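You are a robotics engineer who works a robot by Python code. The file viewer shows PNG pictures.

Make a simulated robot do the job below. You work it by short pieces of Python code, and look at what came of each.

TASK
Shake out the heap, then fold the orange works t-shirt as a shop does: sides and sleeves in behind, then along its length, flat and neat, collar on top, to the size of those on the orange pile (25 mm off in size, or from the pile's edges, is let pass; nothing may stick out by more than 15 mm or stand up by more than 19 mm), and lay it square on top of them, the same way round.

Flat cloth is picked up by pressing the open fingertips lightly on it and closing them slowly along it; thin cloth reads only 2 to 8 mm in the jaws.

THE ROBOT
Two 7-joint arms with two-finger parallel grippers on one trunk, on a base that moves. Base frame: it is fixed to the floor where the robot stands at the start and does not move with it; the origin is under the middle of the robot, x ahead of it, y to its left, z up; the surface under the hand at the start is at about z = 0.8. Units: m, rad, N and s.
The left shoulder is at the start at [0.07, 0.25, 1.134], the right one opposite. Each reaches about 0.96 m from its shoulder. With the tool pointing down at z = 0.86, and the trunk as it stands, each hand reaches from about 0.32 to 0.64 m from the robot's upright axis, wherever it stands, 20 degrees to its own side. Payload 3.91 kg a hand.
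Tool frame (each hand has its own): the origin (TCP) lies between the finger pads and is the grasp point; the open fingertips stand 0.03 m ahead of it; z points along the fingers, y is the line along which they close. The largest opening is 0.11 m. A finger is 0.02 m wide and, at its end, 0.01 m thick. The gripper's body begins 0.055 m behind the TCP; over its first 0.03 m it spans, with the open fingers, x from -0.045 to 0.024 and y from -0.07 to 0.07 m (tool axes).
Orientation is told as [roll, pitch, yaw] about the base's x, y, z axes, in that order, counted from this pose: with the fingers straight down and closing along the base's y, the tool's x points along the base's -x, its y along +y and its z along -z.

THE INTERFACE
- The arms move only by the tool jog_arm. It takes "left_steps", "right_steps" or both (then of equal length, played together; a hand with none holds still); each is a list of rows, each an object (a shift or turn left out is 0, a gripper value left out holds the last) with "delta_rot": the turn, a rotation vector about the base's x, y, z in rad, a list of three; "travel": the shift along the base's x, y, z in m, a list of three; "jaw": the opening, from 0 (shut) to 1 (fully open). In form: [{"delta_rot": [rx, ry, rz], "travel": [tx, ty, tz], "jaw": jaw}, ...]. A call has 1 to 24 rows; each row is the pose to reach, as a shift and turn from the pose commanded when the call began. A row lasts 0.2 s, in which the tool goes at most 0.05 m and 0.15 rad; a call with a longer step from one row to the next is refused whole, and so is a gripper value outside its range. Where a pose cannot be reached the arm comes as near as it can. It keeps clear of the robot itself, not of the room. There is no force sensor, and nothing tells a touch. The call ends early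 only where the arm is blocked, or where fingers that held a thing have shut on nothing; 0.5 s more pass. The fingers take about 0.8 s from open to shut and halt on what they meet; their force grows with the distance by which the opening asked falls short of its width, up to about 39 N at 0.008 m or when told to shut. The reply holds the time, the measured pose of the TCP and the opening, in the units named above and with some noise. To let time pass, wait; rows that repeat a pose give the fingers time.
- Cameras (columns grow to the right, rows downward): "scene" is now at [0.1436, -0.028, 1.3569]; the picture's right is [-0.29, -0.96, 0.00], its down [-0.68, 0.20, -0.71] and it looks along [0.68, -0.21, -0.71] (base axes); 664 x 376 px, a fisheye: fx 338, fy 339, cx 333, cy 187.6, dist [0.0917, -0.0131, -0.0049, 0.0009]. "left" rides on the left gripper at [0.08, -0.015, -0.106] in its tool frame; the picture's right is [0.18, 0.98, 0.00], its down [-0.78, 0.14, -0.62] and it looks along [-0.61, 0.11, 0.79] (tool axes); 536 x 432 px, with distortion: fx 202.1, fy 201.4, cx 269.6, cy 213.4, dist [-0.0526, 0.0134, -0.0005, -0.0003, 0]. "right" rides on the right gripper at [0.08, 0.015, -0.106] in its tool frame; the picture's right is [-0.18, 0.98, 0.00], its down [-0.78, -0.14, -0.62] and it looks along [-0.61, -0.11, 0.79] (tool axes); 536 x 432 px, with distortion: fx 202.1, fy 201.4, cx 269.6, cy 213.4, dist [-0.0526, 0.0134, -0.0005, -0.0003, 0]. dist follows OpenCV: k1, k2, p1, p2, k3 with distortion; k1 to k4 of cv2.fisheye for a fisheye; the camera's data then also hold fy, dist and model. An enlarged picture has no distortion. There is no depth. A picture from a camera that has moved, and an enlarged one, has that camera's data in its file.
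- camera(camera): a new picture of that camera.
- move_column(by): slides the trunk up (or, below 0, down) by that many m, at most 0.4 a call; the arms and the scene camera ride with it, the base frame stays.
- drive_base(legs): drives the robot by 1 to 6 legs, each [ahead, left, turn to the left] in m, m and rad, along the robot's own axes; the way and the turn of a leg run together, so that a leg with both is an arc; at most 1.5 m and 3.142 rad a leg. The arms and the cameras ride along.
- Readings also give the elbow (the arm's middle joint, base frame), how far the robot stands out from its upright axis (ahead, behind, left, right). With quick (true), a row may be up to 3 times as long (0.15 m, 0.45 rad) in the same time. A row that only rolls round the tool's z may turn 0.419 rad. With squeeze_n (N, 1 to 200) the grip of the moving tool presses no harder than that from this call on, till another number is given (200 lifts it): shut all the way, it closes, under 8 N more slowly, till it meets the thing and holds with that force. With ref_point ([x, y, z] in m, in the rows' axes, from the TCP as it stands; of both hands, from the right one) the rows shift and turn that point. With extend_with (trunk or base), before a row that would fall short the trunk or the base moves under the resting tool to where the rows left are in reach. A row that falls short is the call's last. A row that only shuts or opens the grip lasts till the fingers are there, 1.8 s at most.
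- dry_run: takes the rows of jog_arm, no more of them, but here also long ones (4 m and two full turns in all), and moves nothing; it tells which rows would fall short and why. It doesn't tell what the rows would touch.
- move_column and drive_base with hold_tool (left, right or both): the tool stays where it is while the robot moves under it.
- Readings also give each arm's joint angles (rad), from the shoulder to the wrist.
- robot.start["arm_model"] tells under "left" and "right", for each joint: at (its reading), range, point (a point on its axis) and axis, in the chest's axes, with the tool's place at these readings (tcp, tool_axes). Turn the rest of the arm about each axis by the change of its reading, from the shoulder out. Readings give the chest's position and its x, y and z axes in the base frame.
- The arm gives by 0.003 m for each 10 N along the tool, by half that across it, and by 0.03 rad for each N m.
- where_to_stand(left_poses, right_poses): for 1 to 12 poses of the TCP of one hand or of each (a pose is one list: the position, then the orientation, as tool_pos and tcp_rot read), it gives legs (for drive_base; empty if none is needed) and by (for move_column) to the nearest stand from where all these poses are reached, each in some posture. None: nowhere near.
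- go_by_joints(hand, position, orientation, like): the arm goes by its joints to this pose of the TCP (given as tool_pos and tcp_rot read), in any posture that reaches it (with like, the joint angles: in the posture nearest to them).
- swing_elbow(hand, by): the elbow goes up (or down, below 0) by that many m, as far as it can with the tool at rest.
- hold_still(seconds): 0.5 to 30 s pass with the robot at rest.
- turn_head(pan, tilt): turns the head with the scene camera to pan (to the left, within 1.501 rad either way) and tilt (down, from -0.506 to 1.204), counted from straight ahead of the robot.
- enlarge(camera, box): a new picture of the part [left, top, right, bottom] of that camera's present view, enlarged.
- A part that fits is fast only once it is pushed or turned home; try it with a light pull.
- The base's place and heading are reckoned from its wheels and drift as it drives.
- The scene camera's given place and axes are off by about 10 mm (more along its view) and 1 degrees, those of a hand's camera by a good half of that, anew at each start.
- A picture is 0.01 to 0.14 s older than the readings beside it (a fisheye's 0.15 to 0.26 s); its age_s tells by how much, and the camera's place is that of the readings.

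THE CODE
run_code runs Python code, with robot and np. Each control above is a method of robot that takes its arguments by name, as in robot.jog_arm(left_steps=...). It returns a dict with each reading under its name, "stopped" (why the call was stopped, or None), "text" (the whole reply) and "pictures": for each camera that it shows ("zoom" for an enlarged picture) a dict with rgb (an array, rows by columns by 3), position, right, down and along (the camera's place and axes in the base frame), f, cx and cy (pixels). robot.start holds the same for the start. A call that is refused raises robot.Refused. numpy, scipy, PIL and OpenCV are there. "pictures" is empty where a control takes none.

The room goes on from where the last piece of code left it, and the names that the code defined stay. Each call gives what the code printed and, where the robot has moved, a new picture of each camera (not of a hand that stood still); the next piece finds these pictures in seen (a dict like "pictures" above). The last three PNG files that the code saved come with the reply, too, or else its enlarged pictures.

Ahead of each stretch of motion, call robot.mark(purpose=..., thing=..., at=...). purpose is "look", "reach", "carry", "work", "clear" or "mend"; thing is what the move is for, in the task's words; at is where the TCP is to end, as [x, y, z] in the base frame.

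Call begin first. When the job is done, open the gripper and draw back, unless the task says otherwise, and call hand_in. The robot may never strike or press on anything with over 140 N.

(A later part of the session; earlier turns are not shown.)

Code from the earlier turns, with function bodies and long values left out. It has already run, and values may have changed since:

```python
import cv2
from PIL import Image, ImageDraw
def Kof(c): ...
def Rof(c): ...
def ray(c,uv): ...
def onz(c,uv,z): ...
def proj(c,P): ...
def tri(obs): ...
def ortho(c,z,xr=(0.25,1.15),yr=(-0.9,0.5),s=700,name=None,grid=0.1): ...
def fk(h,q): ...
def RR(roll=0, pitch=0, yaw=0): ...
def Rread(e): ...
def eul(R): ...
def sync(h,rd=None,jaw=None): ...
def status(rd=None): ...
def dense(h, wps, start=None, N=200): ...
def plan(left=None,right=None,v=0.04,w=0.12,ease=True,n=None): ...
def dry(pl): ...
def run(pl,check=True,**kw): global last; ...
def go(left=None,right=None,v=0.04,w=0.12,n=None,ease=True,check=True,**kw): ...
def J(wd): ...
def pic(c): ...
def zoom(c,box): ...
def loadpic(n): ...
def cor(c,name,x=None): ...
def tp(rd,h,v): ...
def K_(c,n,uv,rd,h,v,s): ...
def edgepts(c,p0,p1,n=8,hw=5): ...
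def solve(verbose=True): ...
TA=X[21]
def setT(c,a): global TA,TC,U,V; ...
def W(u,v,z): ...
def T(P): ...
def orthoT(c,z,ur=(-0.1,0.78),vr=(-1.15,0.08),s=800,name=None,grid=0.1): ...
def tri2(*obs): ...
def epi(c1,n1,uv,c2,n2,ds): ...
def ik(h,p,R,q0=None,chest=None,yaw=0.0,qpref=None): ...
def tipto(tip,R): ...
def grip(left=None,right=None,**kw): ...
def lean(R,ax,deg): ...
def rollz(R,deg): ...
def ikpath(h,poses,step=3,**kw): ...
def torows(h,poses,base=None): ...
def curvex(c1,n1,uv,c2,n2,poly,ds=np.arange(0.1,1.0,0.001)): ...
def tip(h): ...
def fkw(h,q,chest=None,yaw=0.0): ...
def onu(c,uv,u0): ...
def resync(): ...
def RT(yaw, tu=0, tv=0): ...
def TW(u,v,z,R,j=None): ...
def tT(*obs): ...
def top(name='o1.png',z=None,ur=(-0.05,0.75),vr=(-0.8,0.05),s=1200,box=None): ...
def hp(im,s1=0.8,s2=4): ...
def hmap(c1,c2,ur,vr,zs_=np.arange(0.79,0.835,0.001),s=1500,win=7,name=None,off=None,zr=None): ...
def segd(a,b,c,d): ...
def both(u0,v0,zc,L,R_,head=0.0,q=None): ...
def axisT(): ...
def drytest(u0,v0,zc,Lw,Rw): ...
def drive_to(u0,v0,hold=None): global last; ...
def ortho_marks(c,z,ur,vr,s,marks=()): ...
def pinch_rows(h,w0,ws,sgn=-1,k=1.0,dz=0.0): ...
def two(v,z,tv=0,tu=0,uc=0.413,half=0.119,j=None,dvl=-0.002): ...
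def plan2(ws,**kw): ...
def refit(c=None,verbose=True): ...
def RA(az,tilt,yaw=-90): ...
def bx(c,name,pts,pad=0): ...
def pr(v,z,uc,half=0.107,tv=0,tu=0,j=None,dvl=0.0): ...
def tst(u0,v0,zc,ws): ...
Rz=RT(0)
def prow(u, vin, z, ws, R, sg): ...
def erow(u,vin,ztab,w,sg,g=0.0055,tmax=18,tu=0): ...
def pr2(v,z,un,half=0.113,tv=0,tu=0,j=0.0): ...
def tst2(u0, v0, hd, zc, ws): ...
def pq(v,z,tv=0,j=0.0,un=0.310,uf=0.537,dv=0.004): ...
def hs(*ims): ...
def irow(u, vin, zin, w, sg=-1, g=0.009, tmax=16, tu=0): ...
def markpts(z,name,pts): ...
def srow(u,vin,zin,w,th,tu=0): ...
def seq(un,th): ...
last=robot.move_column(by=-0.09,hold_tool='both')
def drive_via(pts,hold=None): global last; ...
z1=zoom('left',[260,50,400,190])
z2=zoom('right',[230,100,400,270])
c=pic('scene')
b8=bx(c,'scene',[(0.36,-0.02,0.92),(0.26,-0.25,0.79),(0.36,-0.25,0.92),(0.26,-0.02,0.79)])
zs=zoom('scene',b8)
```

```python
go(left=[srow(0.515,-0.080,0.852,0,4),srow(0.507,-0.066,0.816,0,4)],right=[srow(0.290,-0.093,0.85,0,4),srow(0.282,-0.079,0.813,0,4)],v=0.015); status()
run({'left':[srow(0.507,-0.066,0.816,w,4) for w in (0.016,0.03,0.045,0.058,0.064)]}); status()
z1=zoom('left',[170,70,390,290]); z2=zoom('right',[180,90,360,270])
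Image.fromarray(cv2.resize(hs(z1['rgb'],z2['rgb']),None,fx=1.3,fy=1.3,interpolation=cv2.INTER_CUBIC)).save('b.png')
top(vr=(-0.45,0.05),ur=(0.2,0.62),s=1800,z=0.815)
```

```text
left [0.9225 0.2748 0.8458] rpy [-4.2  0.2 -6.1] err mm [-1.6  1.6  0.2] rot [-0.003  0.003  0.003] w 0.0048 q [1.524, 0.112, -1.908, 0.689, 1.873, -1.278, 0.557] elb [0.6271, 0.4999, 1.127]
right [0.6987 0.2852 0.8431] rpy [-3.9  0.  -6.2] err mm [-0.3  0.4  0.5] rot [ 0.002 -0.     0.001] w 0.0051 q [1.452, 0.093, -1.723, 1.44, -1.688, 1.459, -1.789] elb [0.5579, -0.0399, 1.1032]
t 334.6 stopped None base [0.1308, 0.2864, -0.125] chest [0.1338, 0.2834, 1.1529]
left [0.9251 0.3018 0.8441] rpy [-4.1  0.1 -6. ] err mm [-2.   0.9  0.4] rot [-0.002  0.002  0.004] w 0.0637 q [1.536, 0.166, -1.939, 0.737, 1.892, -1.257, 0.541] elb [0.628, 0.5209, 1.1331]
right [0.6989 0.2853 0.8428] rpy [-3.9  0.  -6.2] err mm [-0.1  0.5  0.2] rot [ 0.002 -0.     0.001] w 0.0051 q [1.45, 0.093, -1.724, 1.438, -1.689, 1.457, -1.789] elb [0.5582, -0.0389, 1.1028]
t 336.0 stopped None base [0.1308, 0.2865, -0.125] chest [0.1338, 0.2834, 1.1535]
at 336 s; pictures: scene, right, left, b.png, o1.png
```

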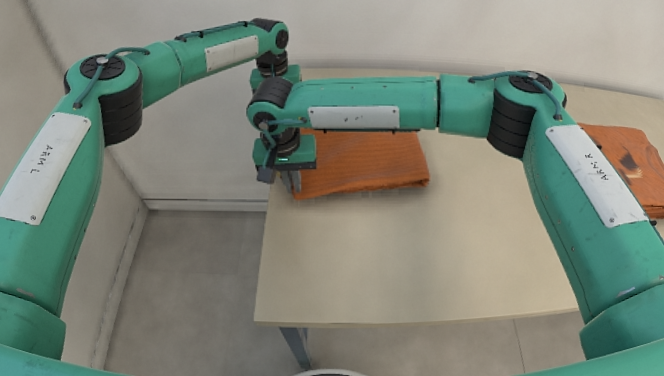

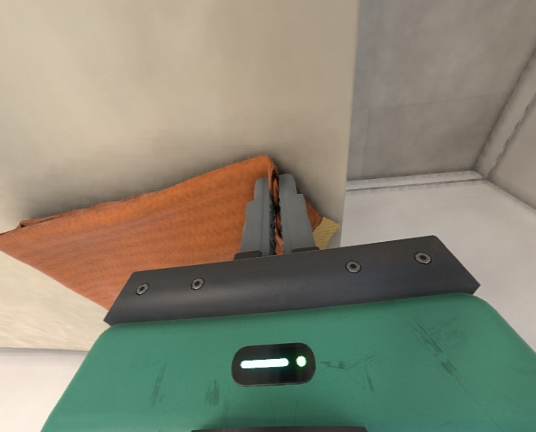

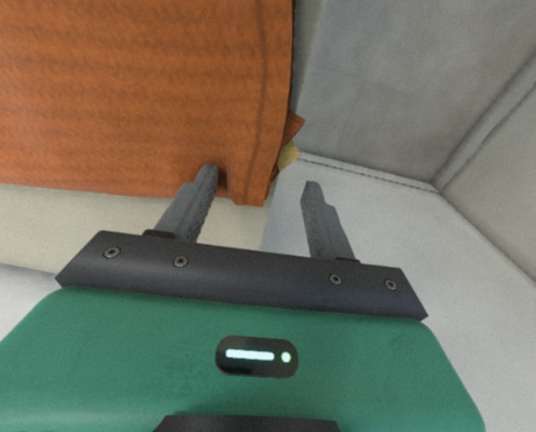

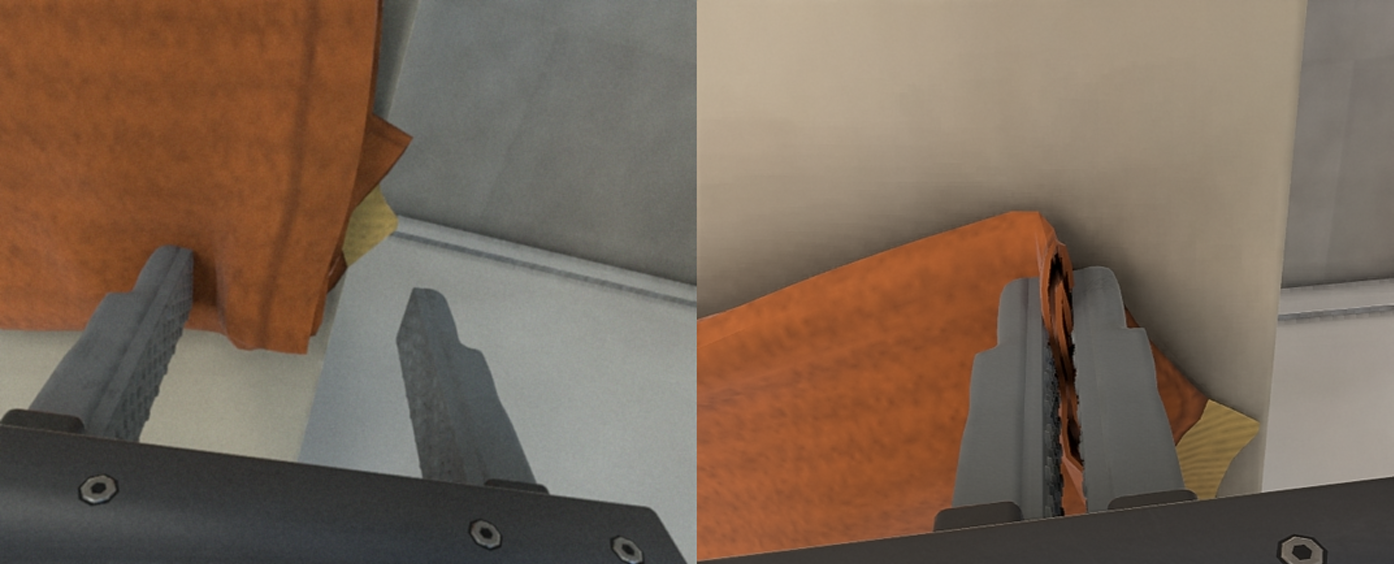

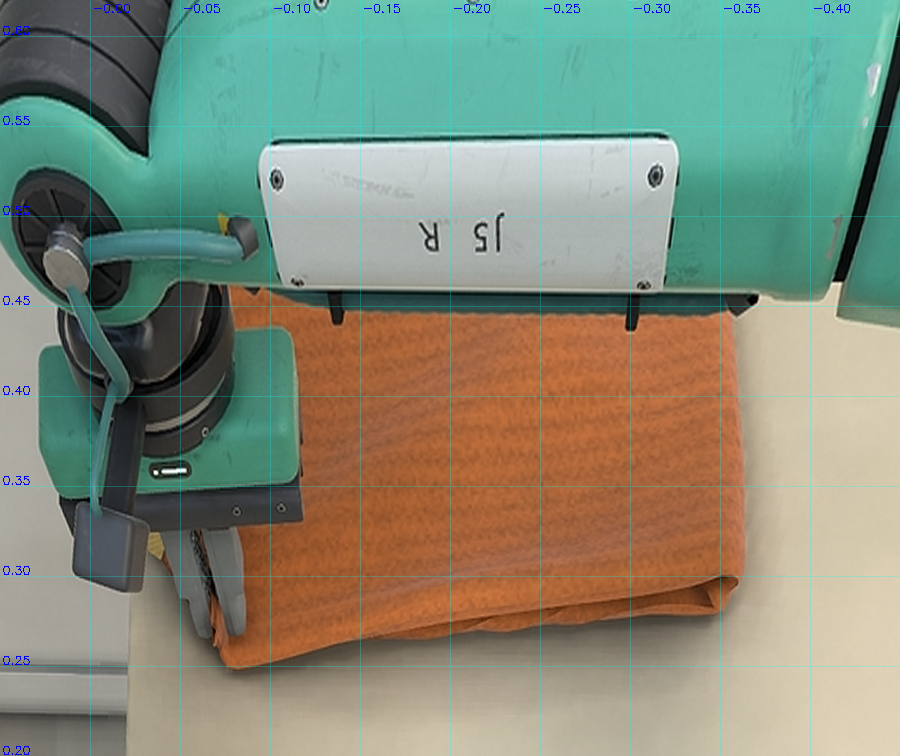

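```python
z1=zoom('left',[200,90,340,230]); z2=zoom('right',[220,130,360,270])
Image.fromarray(hs(orthoT(cor(z1,'left'),0.803,(0.45,0.56),(-0.09,0.01),4000,None,0.01),orthoT(cor(z1,'left'),0.818,(0.45,0.56),(-0.09,0.01),4000,None,0.01),orthoT(cor(z2,'right'),0.803,(0.25,0.36),(-0.09,0.01),4000,None,0.01))).save('b.png')
```

```text
at 336 s; pictures: b.png
```

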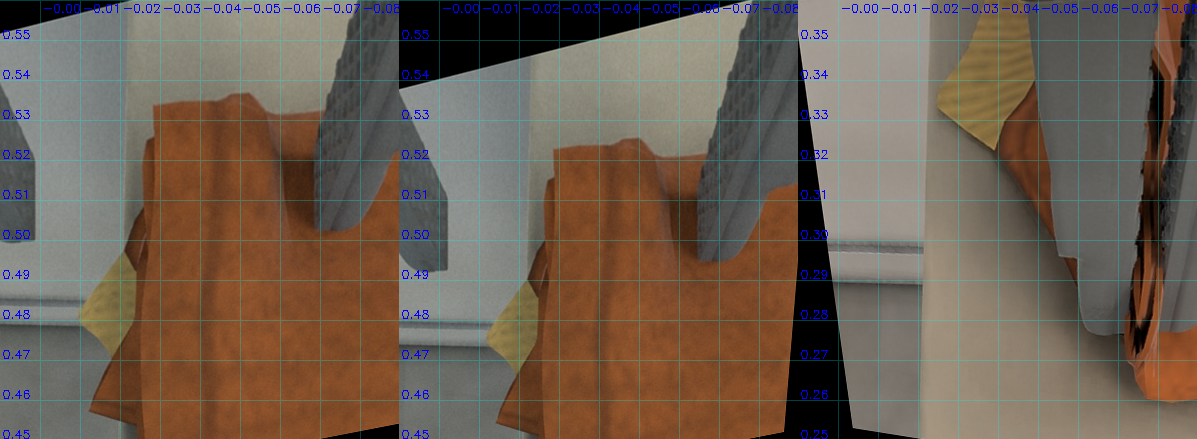

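```python
go(left=[srow(0.509,-0.064,0.828,0.062,6),srow(0.512,-0.056,0.826,0.06,9),srow(0.512,-0.056,0.803,0.06,14)],v=0.012,w=0.06); status()
Lw=[srow(0.527,-0.028,0.803,0.058,33)]; Rw=[srow(0.297,-0.034,0.811,0,10)]
go(left=Lw,right=Rw,v=0.008,w=0.06); status()
z1=zoom('left',[170,70,390,290]); z2=zoom('right',[180,90,360,270])
Image.fromarray(cv2.resize(hs(z1['rgb'],z2['rgb']),None,fx=1.3,fy=1.3,interpolation=cv2.INTER_CUBIC)).save('b.png')
top(vr=(-0.45,0.05),ur=(0.2,0.62),s=1800,z=0.815)
```

```text
left [0.9312 0.3145 0.8267] rpy [-14.    0.1  -6. ] err mm [-2.2  1.8  1.8] rot [0.001 0.002 0.004] w 0.0608 q [1.468, 0.23, -1.833, 0.716, 1.951, -1.197, 0.426] elb [0.6261, 0.546, 1.1081]
right [0.6988 0.2855 0.8429] rpy [-3.9  0.  -6.2] err mm [-0.2  0.7  0.3] rot [ 0.002 -0.     0.001] w 0.0051 q [1.45, 0.093, -1.724, 1.438, -1.689, 1.457, -1.789] elb [0.5582, -0.0389, 1.1028]
t 337.7 stopped None base [0.1308, 0.2865, -0.125] chest [0.1335, 0.2837, 1.1536]
left [0.9501 0.3443 0.8133] rpy [-33.3   0.1  -6.4] err mm [-1.8  1.2  0.9] rot [-0.005  0.003 -0.003] w 0.0582 q [1.34, 0.269, -1.599, 0.52, 2.133, -1.223, 0.091] elb [0.6171, 0.5629, 1.064]
right [0.7189 0.3314 0.8404] rpy [-9.8  0.1 -6.2] err mm [-0.3  0.5  0.6] rot [0.004 0.002 0.001] w 0.0051 q [1.454, -0.093, -1.749, 1.204, -1.67, 1.538, -1.84] elb [0.5641, 0.0341, 1.1041]
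t 339.9 stopped None base [0.1308, 0.2865, -0.125] chest [0.1333, 0.2839, 1.1537]
at 340 s; pictures: scene, right, left, b.png, o1.png
```

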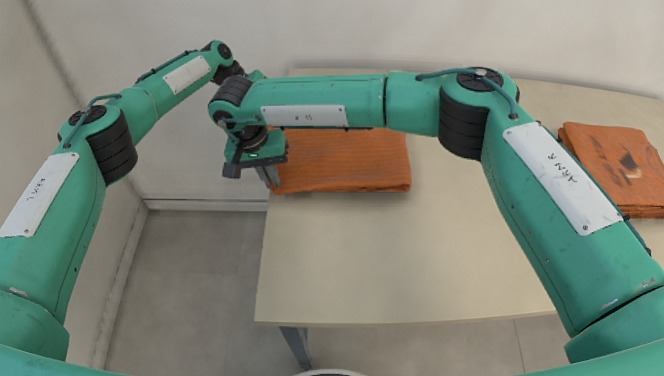

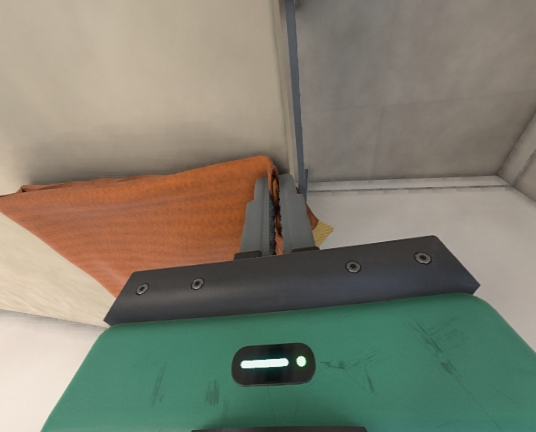

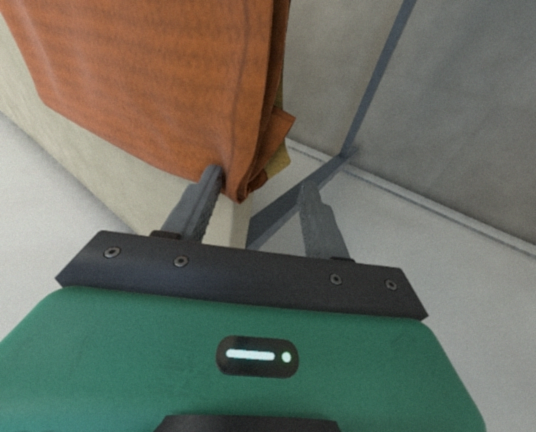

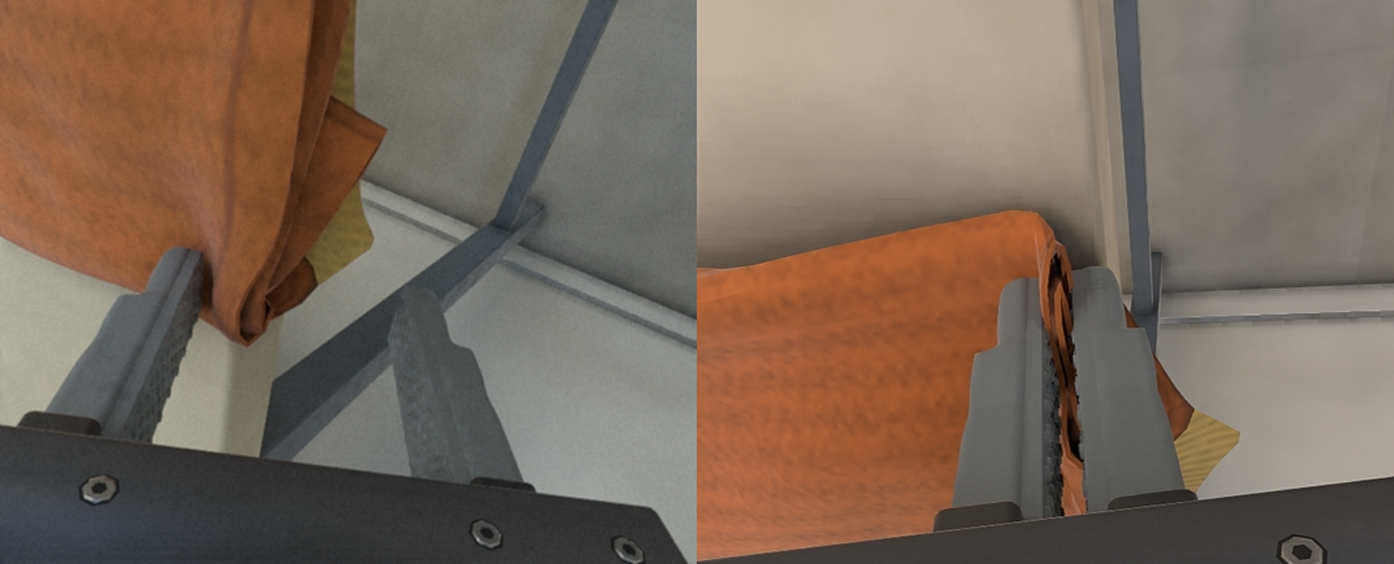

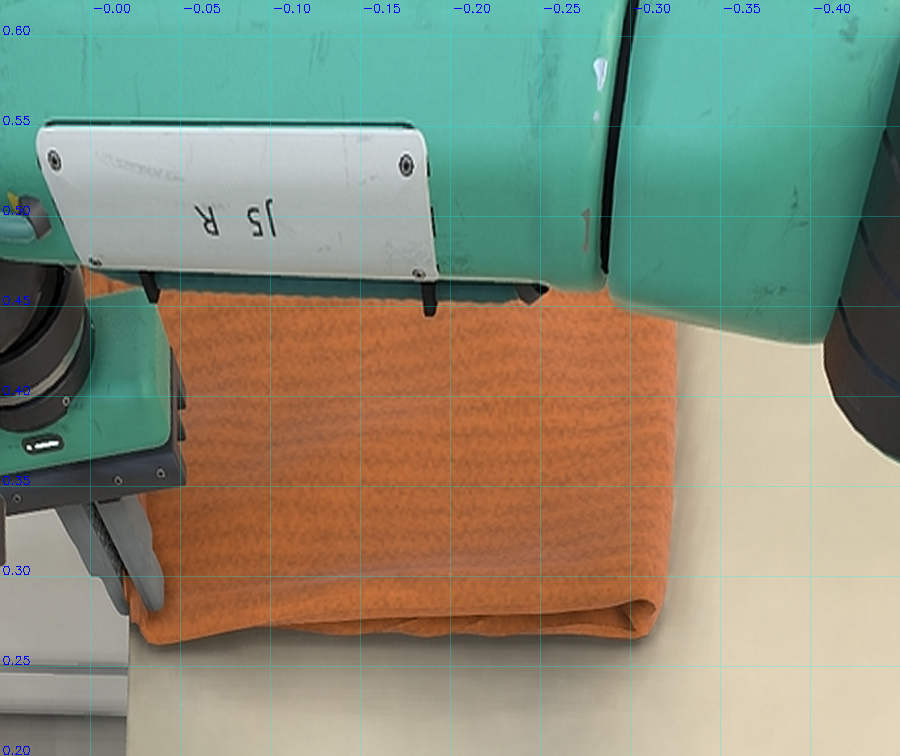

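```python
run({'right':[srow(0.297,-0.034,0.811,w,th) for w,th in ((0.014,10),(0.026,12),(0.04,16),(0.052,22))]+[srow(0.297,-0.033,0.809,0.056,27),srow(0.297,-0.032,0.807,0.056,31)]}); status()
z1=zoom('left',[200,100,340,240]); z2=zoom('right',[190,110,350,270])
Image.fromarray(cv2.resize(hs(z1['rgb'],z2['rgb']),None,fx=1.3,fy=1.3,interpolation=cv2.INTER_CUBIC)).save('b.png')
c=pic('scene')
b9=bx(c,'scene',[(0.35,0.06,0.86),(0.26,-0.08,0.76),(0.35,-0.08,0.86),(0.26,0.06,0.76)])
zs=zoom('scene',b9); Image.fromarray(zs['rgb']).save('a.png')
```

```text
left [0.9501 0.3447 0.8133] rpy [-33.3   0.1  -6.4] err mm [-1.8  1.6  0.9] rot [-0.005  0.003 -0.003] w 0.0582 q [1.34, 0.269, -1.599, 0.518, 2.133, -1.225, 0.091] elb [0.6171, 0.5621, 1.0638]
right [0.7221 0.3641 0.8188] rpy [-31.4   0.2  -6.5] err mm [-0.6  1.1  0.5] rot [-0.006  0.005 -0.004] w 0.0563 q [1.363, -0.407, -1.812, 0.75, -1.799, 1.831, -1.97] elb [0.537, 0.1589, 1.075]
t 343.7 stopped None base [0.1309, 0.2864, -0.125] chest [0.1333, 0.2847, 1.1533]
at 344 s; pictures: scene, right, b.png, a.png
```

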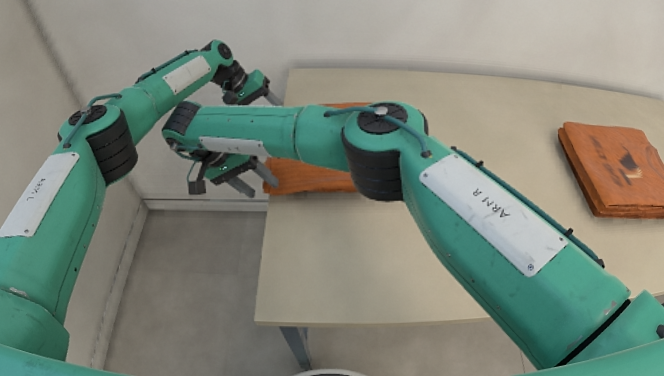

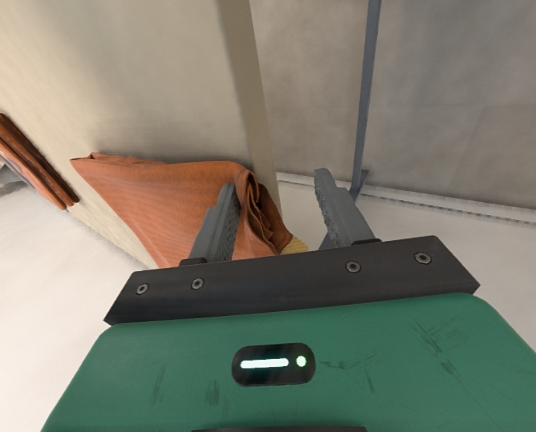

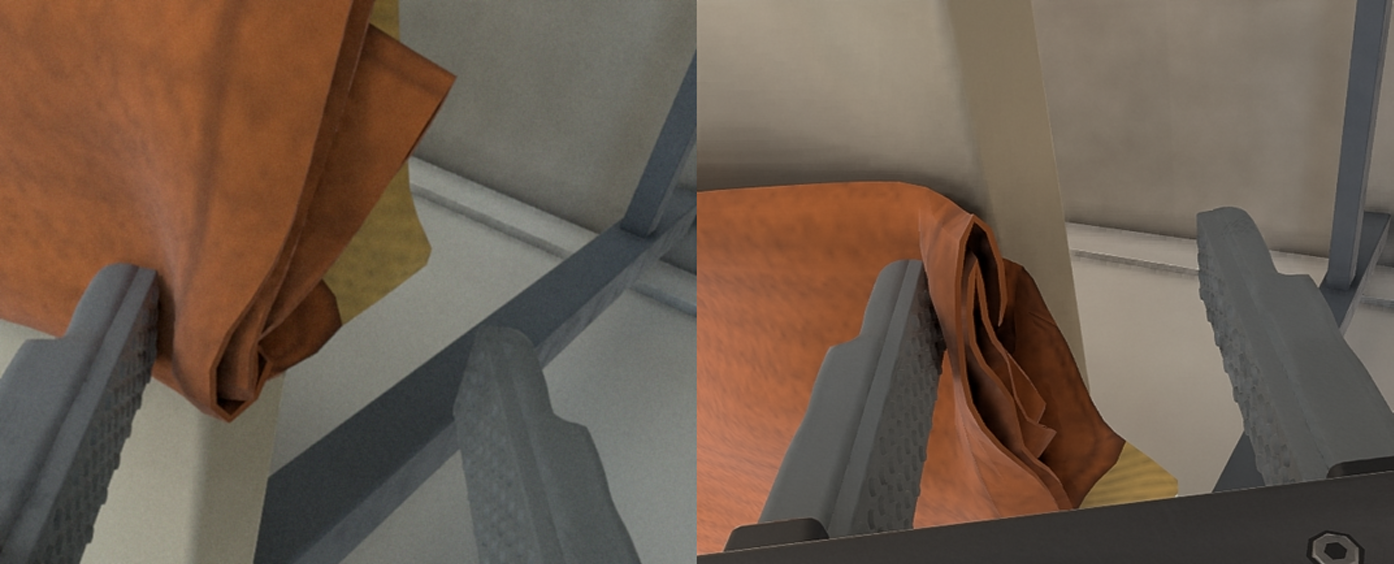

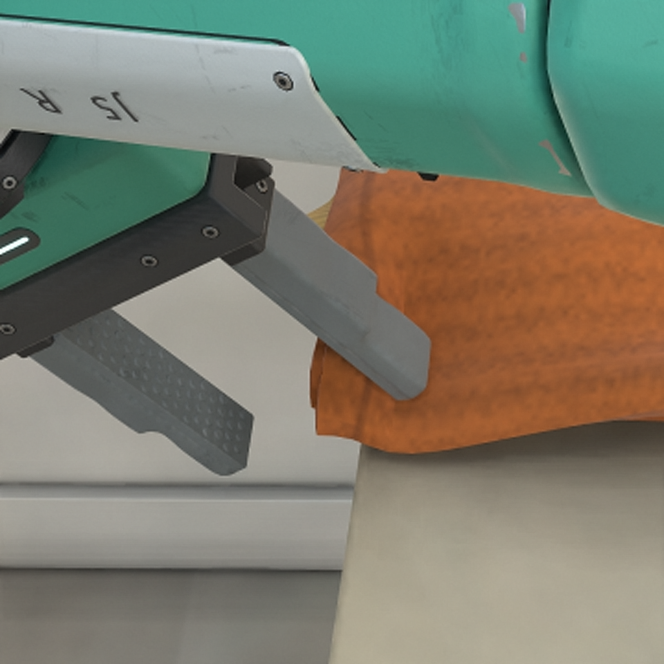

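```python
Image.fromarray(hs(orthoT(cor(z1,'left'),0.799,(0.47,0.57),(-0.06,0.04),4500,None,0.01),orthoT(cor(z2,'right'),0.799,(0.26,0.36),(-0.06,0.04),4500,None,0.01))).save('b.png')
print(T(z1['position']),T(z2['position']))
```

```text
[[0.44636427 0.06023247 0.9113    ]] [[0.21866699 0.07621999 0.9015    ]]
at 344 s; pictures: b.png
```

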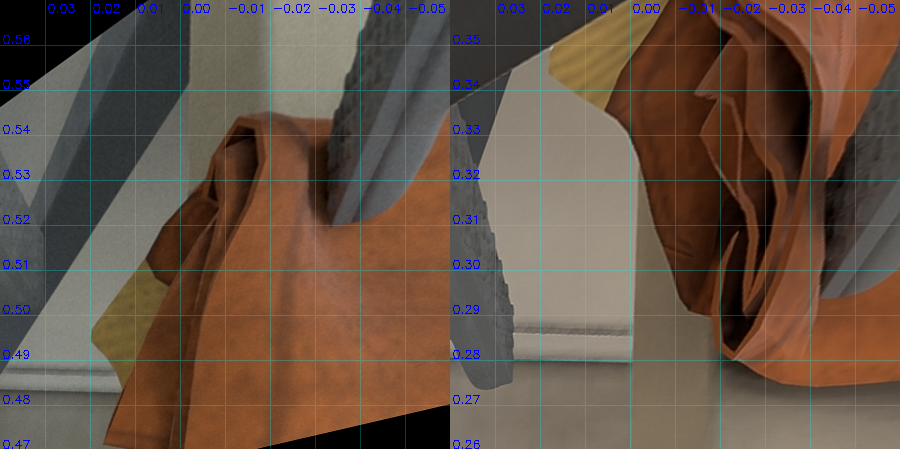

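```python
w=0.058
go(left=[srow(0.526,-0.028,0.820,w,33),srow(0.521,-0.032,0.820,w,33),srow(0.521,-0.032,0.803,w,33),srow(0.521,-0.025,0.803,w,33)],
   right=[srow(0.298,-0.033,0.822,0.056,30),srow(0.301,-0.038,0.822,0.056,30),srow(0.301,-0.038,0.805,0.056,30),srow(0.300,-0.025,0.805,0.056,29)],v=0.008,w=0.06); status()
z1=zoom('left',[200,100,340,240]); z2=zoom('right',[190,110,350,270])
Image.fromarray(cv2.resize(hs(z1['rgb'],z2['rgb']),None,fx=1.3,fy=1.3,interpolation=cv2.INTER_CUBIC)).save('a.png')
Image.fromarray(hs(orthoT(cor(z1,'left'),0.799,(0.47,0.57),(-0.06,0.04),4500,None,0.01),orthoT(cor(z2,'right'),0.799,(0.26,0.36),(-0.06,0.04),4500,None,0.01))).save('b.png')
```

```text
left [0.9444 0.3482 0.8137] rpy [-33.2   0.1  -6.4] err mm [-1.8  1.4  1.3] rot [-0.004  0.002 -0.003] w 0.0582 q [1.354, 0.307, -1.646, 0.592, 2.166, -1.194, 0.115] elb [0.6158, 0.577, 1.0678]
right [0.7263 0.3696 0.8193] rpy [-29.6   0.2  -6.4] err mm [-0.1  0.4  1.6] rot [-0.009  0.005 -0.003] w 0.0566 q [1.333, -0.408, -1.737, 0.733, -1.874, 1.836, -1.991] elb [0.5339, 0.159, 1.0651]
t 346.1 stopped None base [0.1308, 0.2864, -0.125] chest [0.1329, 0.2843, 1.1527]
at 346 s; pictures: scene, right, left, a.png, b.png
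```

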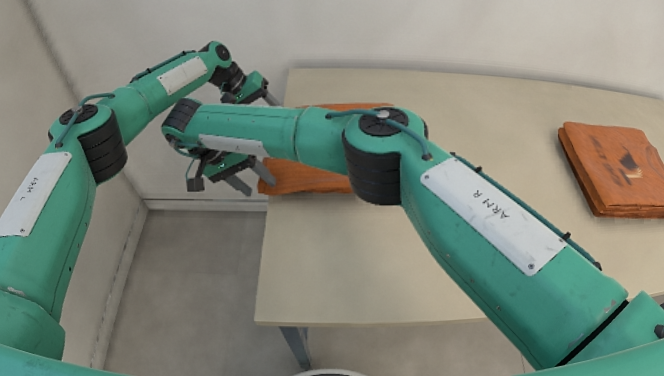

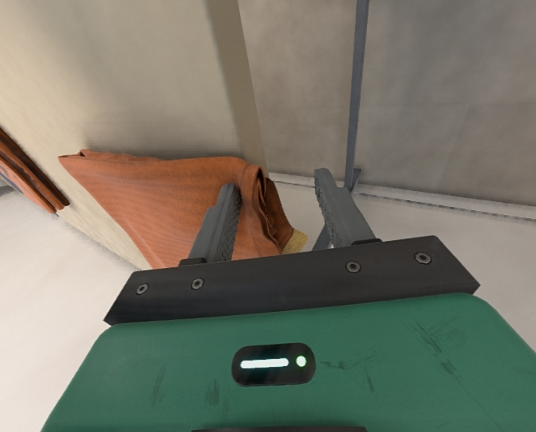

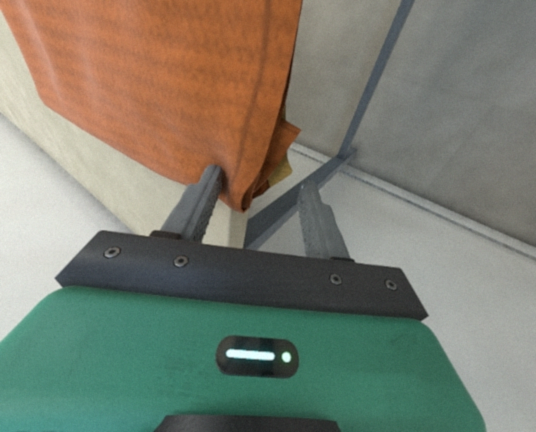

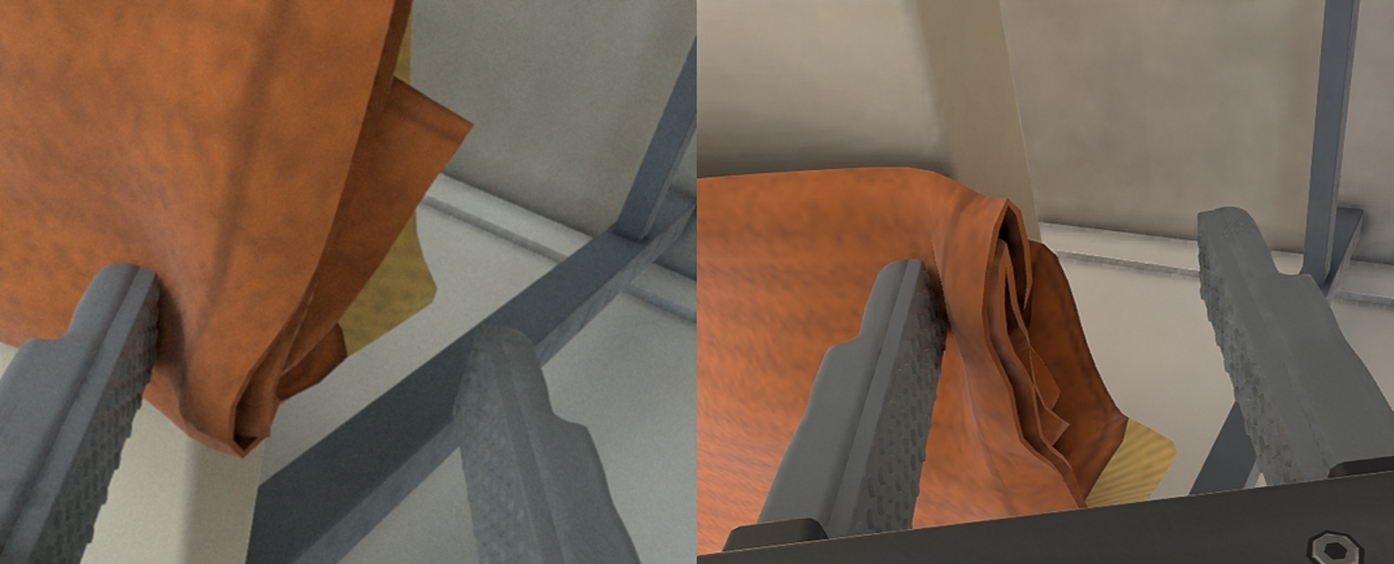

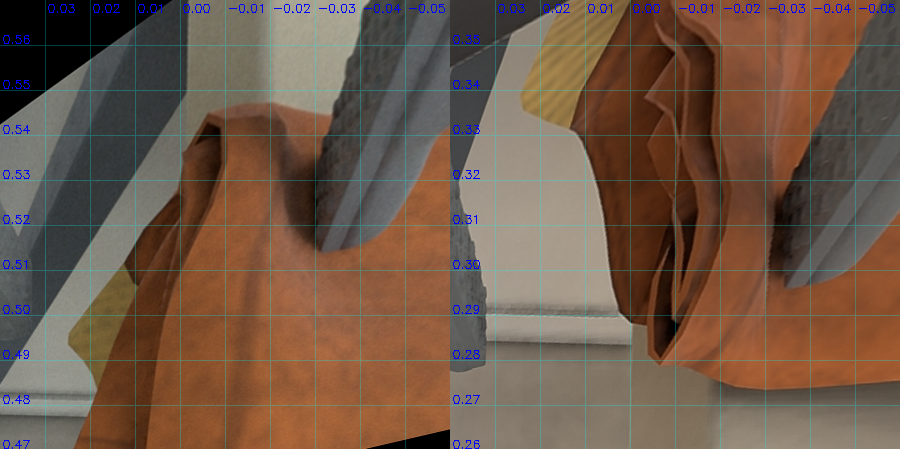

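```python
robot.mark(purpose='work',thing='collar end of the folded orange works t-shirt (pinch all layers)',at=list(map(float,srow(0.521,-0.025,0.807,0,33)[0])))
wz=((0.048,0),(0.039,0),(0.031,0),(0.024,0.001),(0.018,0.002),(0.012,0.003),(0,0.004),(0,0.004),(0,0.004),(0,0.004))
run({'left':[srow(0.521,-0.025,0.803+dz,w,33) for w,dz in wz],'right':[srow(0.300,-0.025,0.805+dz,w,29) for w,dz in wz]}); status()
z1=zoom('left',[200,100,340,240]); z2=zoom('right',[200,110,340,250])
Image.fromarray(cv2.resize(hs(z1['rgb'],z2['rgb']),None,fx=1.3,fy=1.3,interpolation=cv2.INTER_CUBIC)).save('a.png')
robot.mark(purpose='carry',thing='folded orange works t-shirt',at=list(map(float,TW(0.521,-0.07,0.885,Rz)[0])))
go(left=[TW(0.521,-0.028,0.835,RT(0,0,-25),0.0),TW(0.521,-0.065,0.888,RT(0,0,-12),0.0)],right=[TW(0.300,-0.028,0.837,RT(0,0,-22),0.0),TW(0.300,-0.065,0.89,RT(0,0,-11),0.0)],v=0.016); status()
z1=zoom('left',[180,50,400,270]); z2=zoom('right',[180,90,400,310])
Image.fromarray(cv2.resize(hs(z1['rgb'],z2['rgb']),None,fx=1.3,fy=1.3,interpolation=cv2.INTER_CUBIC)).save('b.png')
c=pic('scene')
b8=bx(c,'scene',[(0.36,0.03,0.92),(0.26,-0.2,0.79),(0.36,-0.2,0.92),(0.26,0.03,0.79)])
zs=zoom('scene',b8); Image.fromarray(cv2.resize(zs['rgb'],None,fx=1.3,fy=1.3,interpolation=cv2.INTER_CUBIC)).save('c.png')
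```

```text
left [0.9423 0.3289 0.831 ] rpy [-33.3  -0.2  -6.3] err mm [-1.7  3.   1. ] rot [-0.005 -0.002 -0.001] w 0.0074 q [1.377, 0.305, -1.642, 0.646, 2.147, -1.18, 0.176] elb [0.618, 0.5769, 1.077]
right [0.7242 0.3525 0.8336] rpy [-28.5   0.2  -5.9] err mm [0.1 4.1 0.3] rot [0.009 0.002 0.006] w 0.0074 q [1.363, -0.321, -1.712, 0.878, -1.855, 1.85, -1.948] elb [0.5468, 0.1259, 1.0728]
t 348.2 stopped None base [0.1309, 0.2865, -0.125] chest [0.1336, 0.2854, 1.1527]
left [0.9359 0.2745 0.9181] rpy [-12.1   0.   -6.2] err mm [-2.2  1.7  0.8] rot [-0.002  0.     0.001] w 0.007 q [1.595, 0.157, -1.836, 0.691, 1.976, -1.316, 0.492] elb [0.629, 0.5169, 1.1581]
right [0.7182 0.297  0.9191] rpy [-11.1   0.   -6.3] err mm [-0.2  0.7 -0.3] rot [-0.002  0.    -0.001] w 0.0054 q [1.48, 0.005, -1.566, 1.33, -1.716, 1.74, -1.834] elb [0.5641, -0.0039, 1.1169]
t 350.3 stopped None base [0.1308, 0.2865, -0.125] chest [0.134, 0.2835, 1.1528]
at 351 s; pictures: scene, right, left, a.png, b.png, c.png
```

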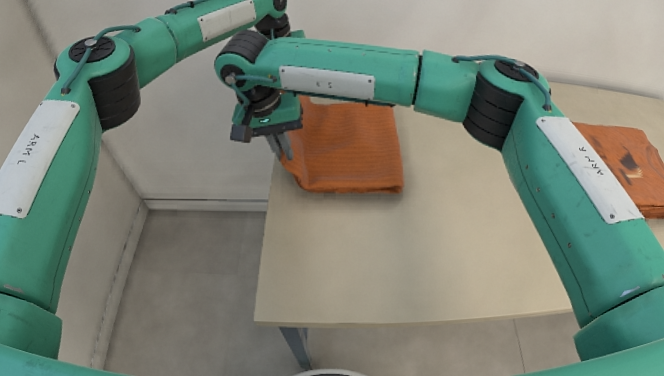

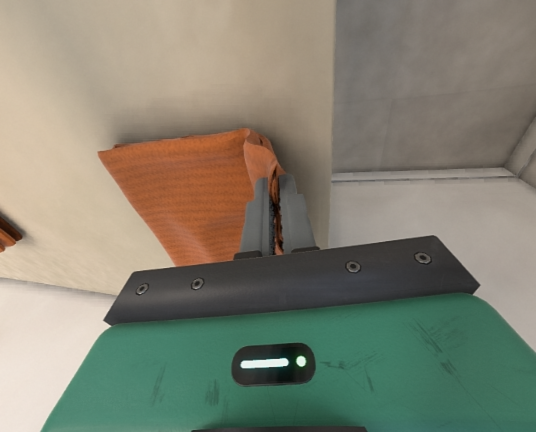

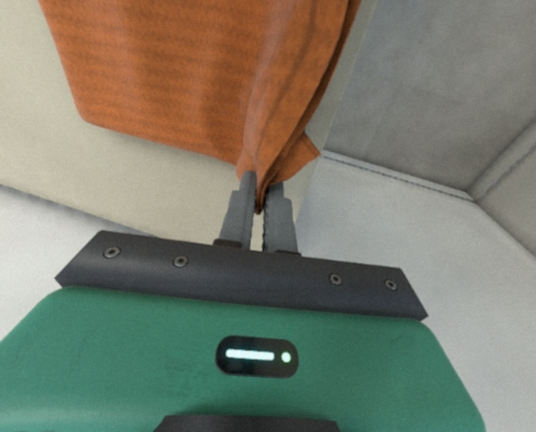

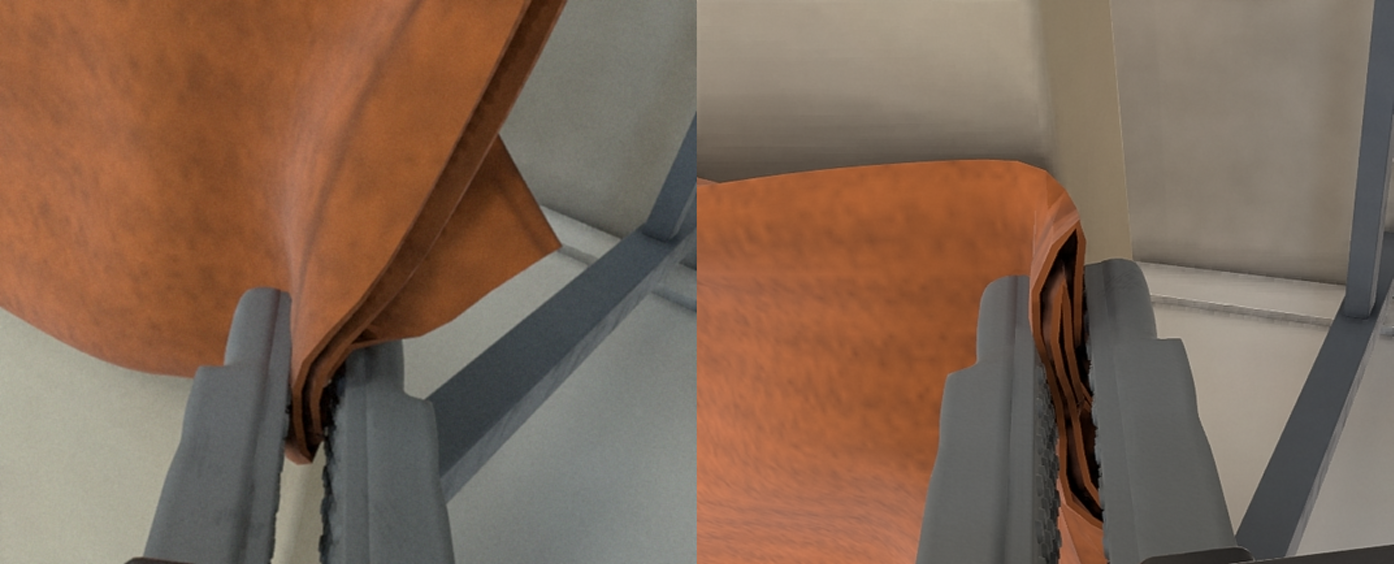

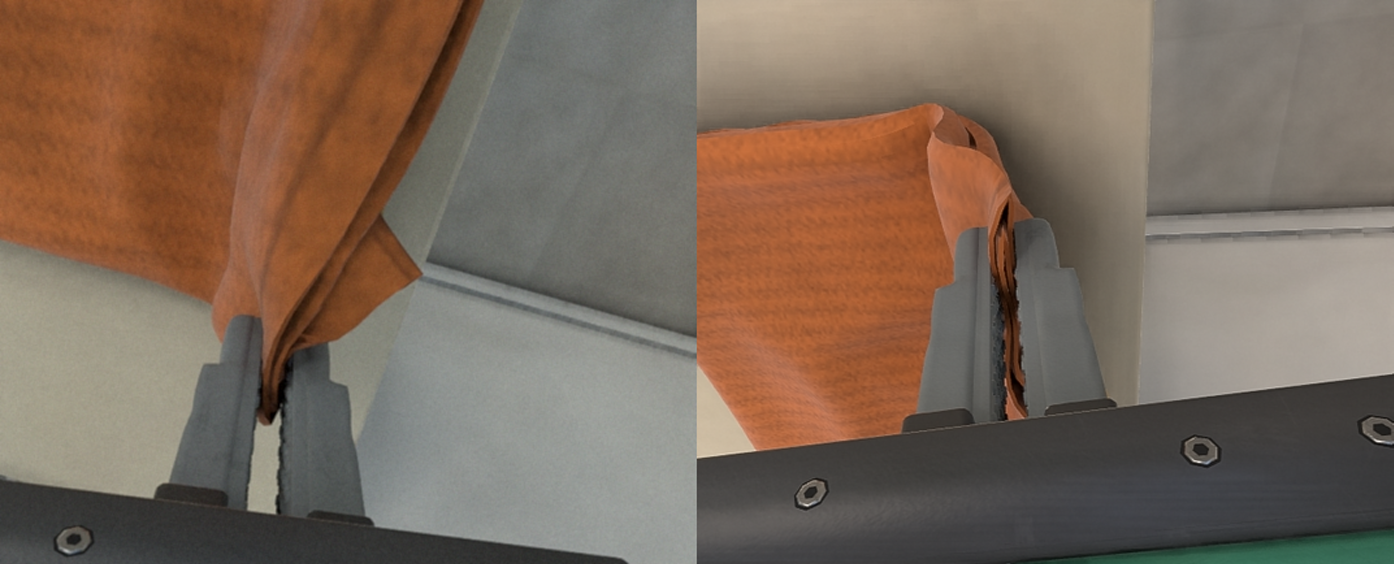

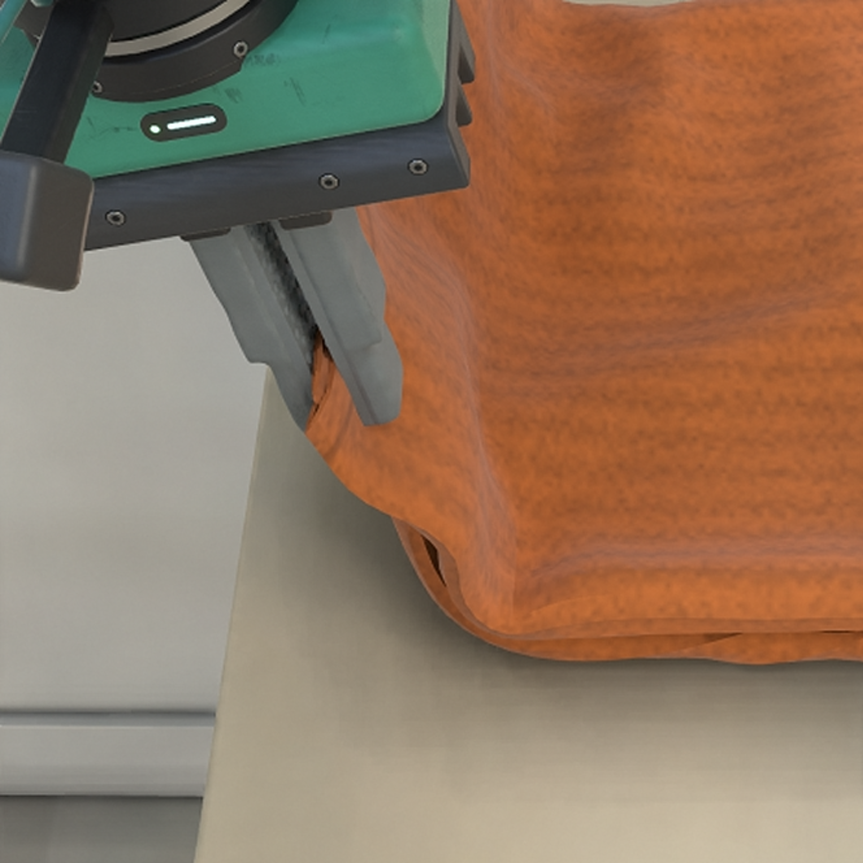

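```python
def pp(v,z,tv=0,uc=0.338,half=0.1105,j=0.0,dv=0.0): return TW(uc+half,v+dv,z,RT(0,0,tv),j),TW(uc-half,v,z,RT(0,0,tv),j)
print('lift',dry(plan2([pp(-0.12,0.94,-4,0.40),pp(-0.17,1.04,0,0.37)]))[:250])
for zc in (1.24,1.28):
  for u0 in (-0.20,-0.25):
    for v0,tv0 in ((-1.05,10),(-1.10,30),(-1.14,40)):
        print(zc,u0,v0,tv0,tst2(u0,v0,0,zc,[pp(v0+0.2,1.1,tv0/2),pp(-0.77,1.17,tv0),pp(-0.80,1.11,tv0),pp(-0.93,0.985,(tv0+40)/2),pp(-1.055,0.868,42),pp(-1.085,0.90,42)]))
```

```text
lift every row is in reach
1.24 -0.2 -1.05 10 every row is in reach
1.24 -0.2 -1.1 30 every row is in reach
1.24 -0.2 -1.14 40 every row is in reach
1.24 -0.25 -1.05 10 left hand would fall short: row 20, 21 (row 20: joint 2 at its end (1 is at the shoulder); short by 0.033 m and 0.017 rad; the last pose is in reach w
1.24 -0.25 -1.1 30 every row is in reach
1.24 -0.25 -1.14 40 every row is in reach
1.28 -0.2 -1.05 10 every row is in reach
1.28 -0.2 -1.1 30 every row is in reach
1.28 -0.2 -1.14 40 every row is in reach
1.28 -0.25 -1.05 10 left hand would fall short: row 19, 20, 21 (row 19: the arm would meet the robot's body; short by 0.014 m and 0.035 rad; the last pose is in reach wit
1.28 -0.25 -1.1 30 every row is in reach
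1.28 -0.25 -1.14 40 every row is in reach
at 354 s; pictures: scene
```

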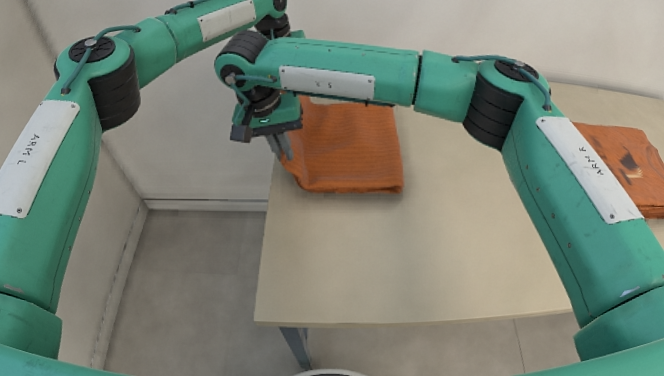

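```python
robot.mark(purpose='carry',thing='folded orange works t-shirt',at=list(map(float,TW(0.4485,-0.77,1.17,Rz)[0])))
run(plan2([pp(-0.12,0.945,-4,0.405),pp(-0.18,1.045,0,0.39)],v=0.022)); status()
c=pic('scene')
b8=bx(c,'scene',[(0.55,-0.05,1.1),(0.24,-0.36,0.79),(0.55,-0.36,1.1),(0.24,-0.05,0.79)])
zs=zoom('scene',[max(0,b8[0]),max(0,b8[1]),b8[2],b8[3]]); Image.fromarray(cv2.resize(zs['rgb'],None,fx=1.3,fy=1.3,interpolation=cv2.INTER_CUBIC)).save('c.png')
z1=zoom('left',[160,20,400,260]); z2=zoom('right',[160,60,400,300])
Image.fromarray(cv2.resize(hs(z1['rgb'],z2['rgb']),None,fx=1.3,fy=1.3,interpolation=cv2.INTER_CUBIC)).save('b.png')
```

```text
DRY: left hand would fall short: row 11 (row 11: joint 4 at its end (1 is at the shoulder); short by 0.009 m and 0.0 rad; the last pose is in reach with the trunk moved by 0.05 m; with extend_with the robot looks for a place from which the rows are in reach)
Traceback (most recent call last):
  File "code163", line 2, in <module>
    run(plan2([pp(-0.12,0.945,-4,0.405),pp(-0.18,1.045,0,0.39)],v=0.022)); status()
    ~~~^^^^^^^^^^^^^^^^^^^^^^^^^^^^^^^^^^^^^^^^^^^^^^^^^^^^^^^^^^^^^^^^^^
  File "code7", line 62, in run
    print('DRY:',t); raise RuntimeError('not reachable')
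                     ^^^^^^^^^^^^^^^^^^^^^^^^^^^^^^^^^^^
RuntimeError: not reachable
at 354 s; pictures: scene
```

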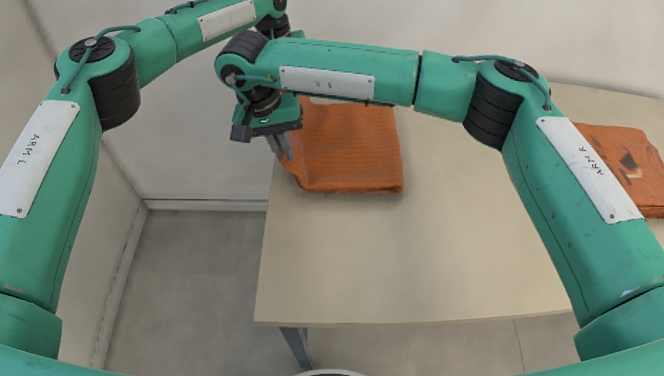

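```python
run(plan2([pp(-0.12,0.945,-4,0.398),pp(-0.172,1.042,0,0.368)],v=0.022)); status()
c=pic('scene')
b8=bx(c,'scene',[(0.55,-0.05,1.1),(0.24,-0.36,0.79),(0.55,-0.36,1.1),(0.24,-0.05,0.79)])
zs=zoom('scene',[max(0,b8[0]),max(0,b8[1]),b8[2],b8[3]]); Image.fromarray(cv2.resize(zs['rgb'],None,fx=1.3,fy=1.3,interpolation=cv2.INTER_CUBIC)).save('c.png')
z1=zoom('left',[160,20,400,260]); z2=zoom('right',[160,60,400,300])
Image.fromarray(cv2.resize(hs(z1['rgb'],z2['rgb']),None,fx=1.3,fy=1.3,interpolation=cv2.INTER_CUBIC)).save('b.png')
```

```text
left [0.8812 0.1666 1.0723] rpy [ 0.   0.1 -6.1] err mm [-2.3  1.8  0.3] rot [0.    0.002 0.003] w 0.007 q [1.826, -0.096, -1.866, 0.607, 1.972, -1.6, 0.688] elb [0.6031, 0.419, 1.2468]
right [0.6631 0.1893 1.0716] rpy [-0.2  0.  -6.2] err mm [-0.8  0.4 -0.4] rot [-0.004  0.     0.001] w 0.0054 q [1.691, 0.379, -1.428, 1.735, -1.435, 1.74, -1.784] elb [0.5243, -0.1481, 1.2011]
t 358.2 stopped None base [0.1308, 0.2865, -0.125] chest [0.1335, 0.2825, 1.1522]
at 359 s; pictures: scene, right, left, c.png, b.png
```

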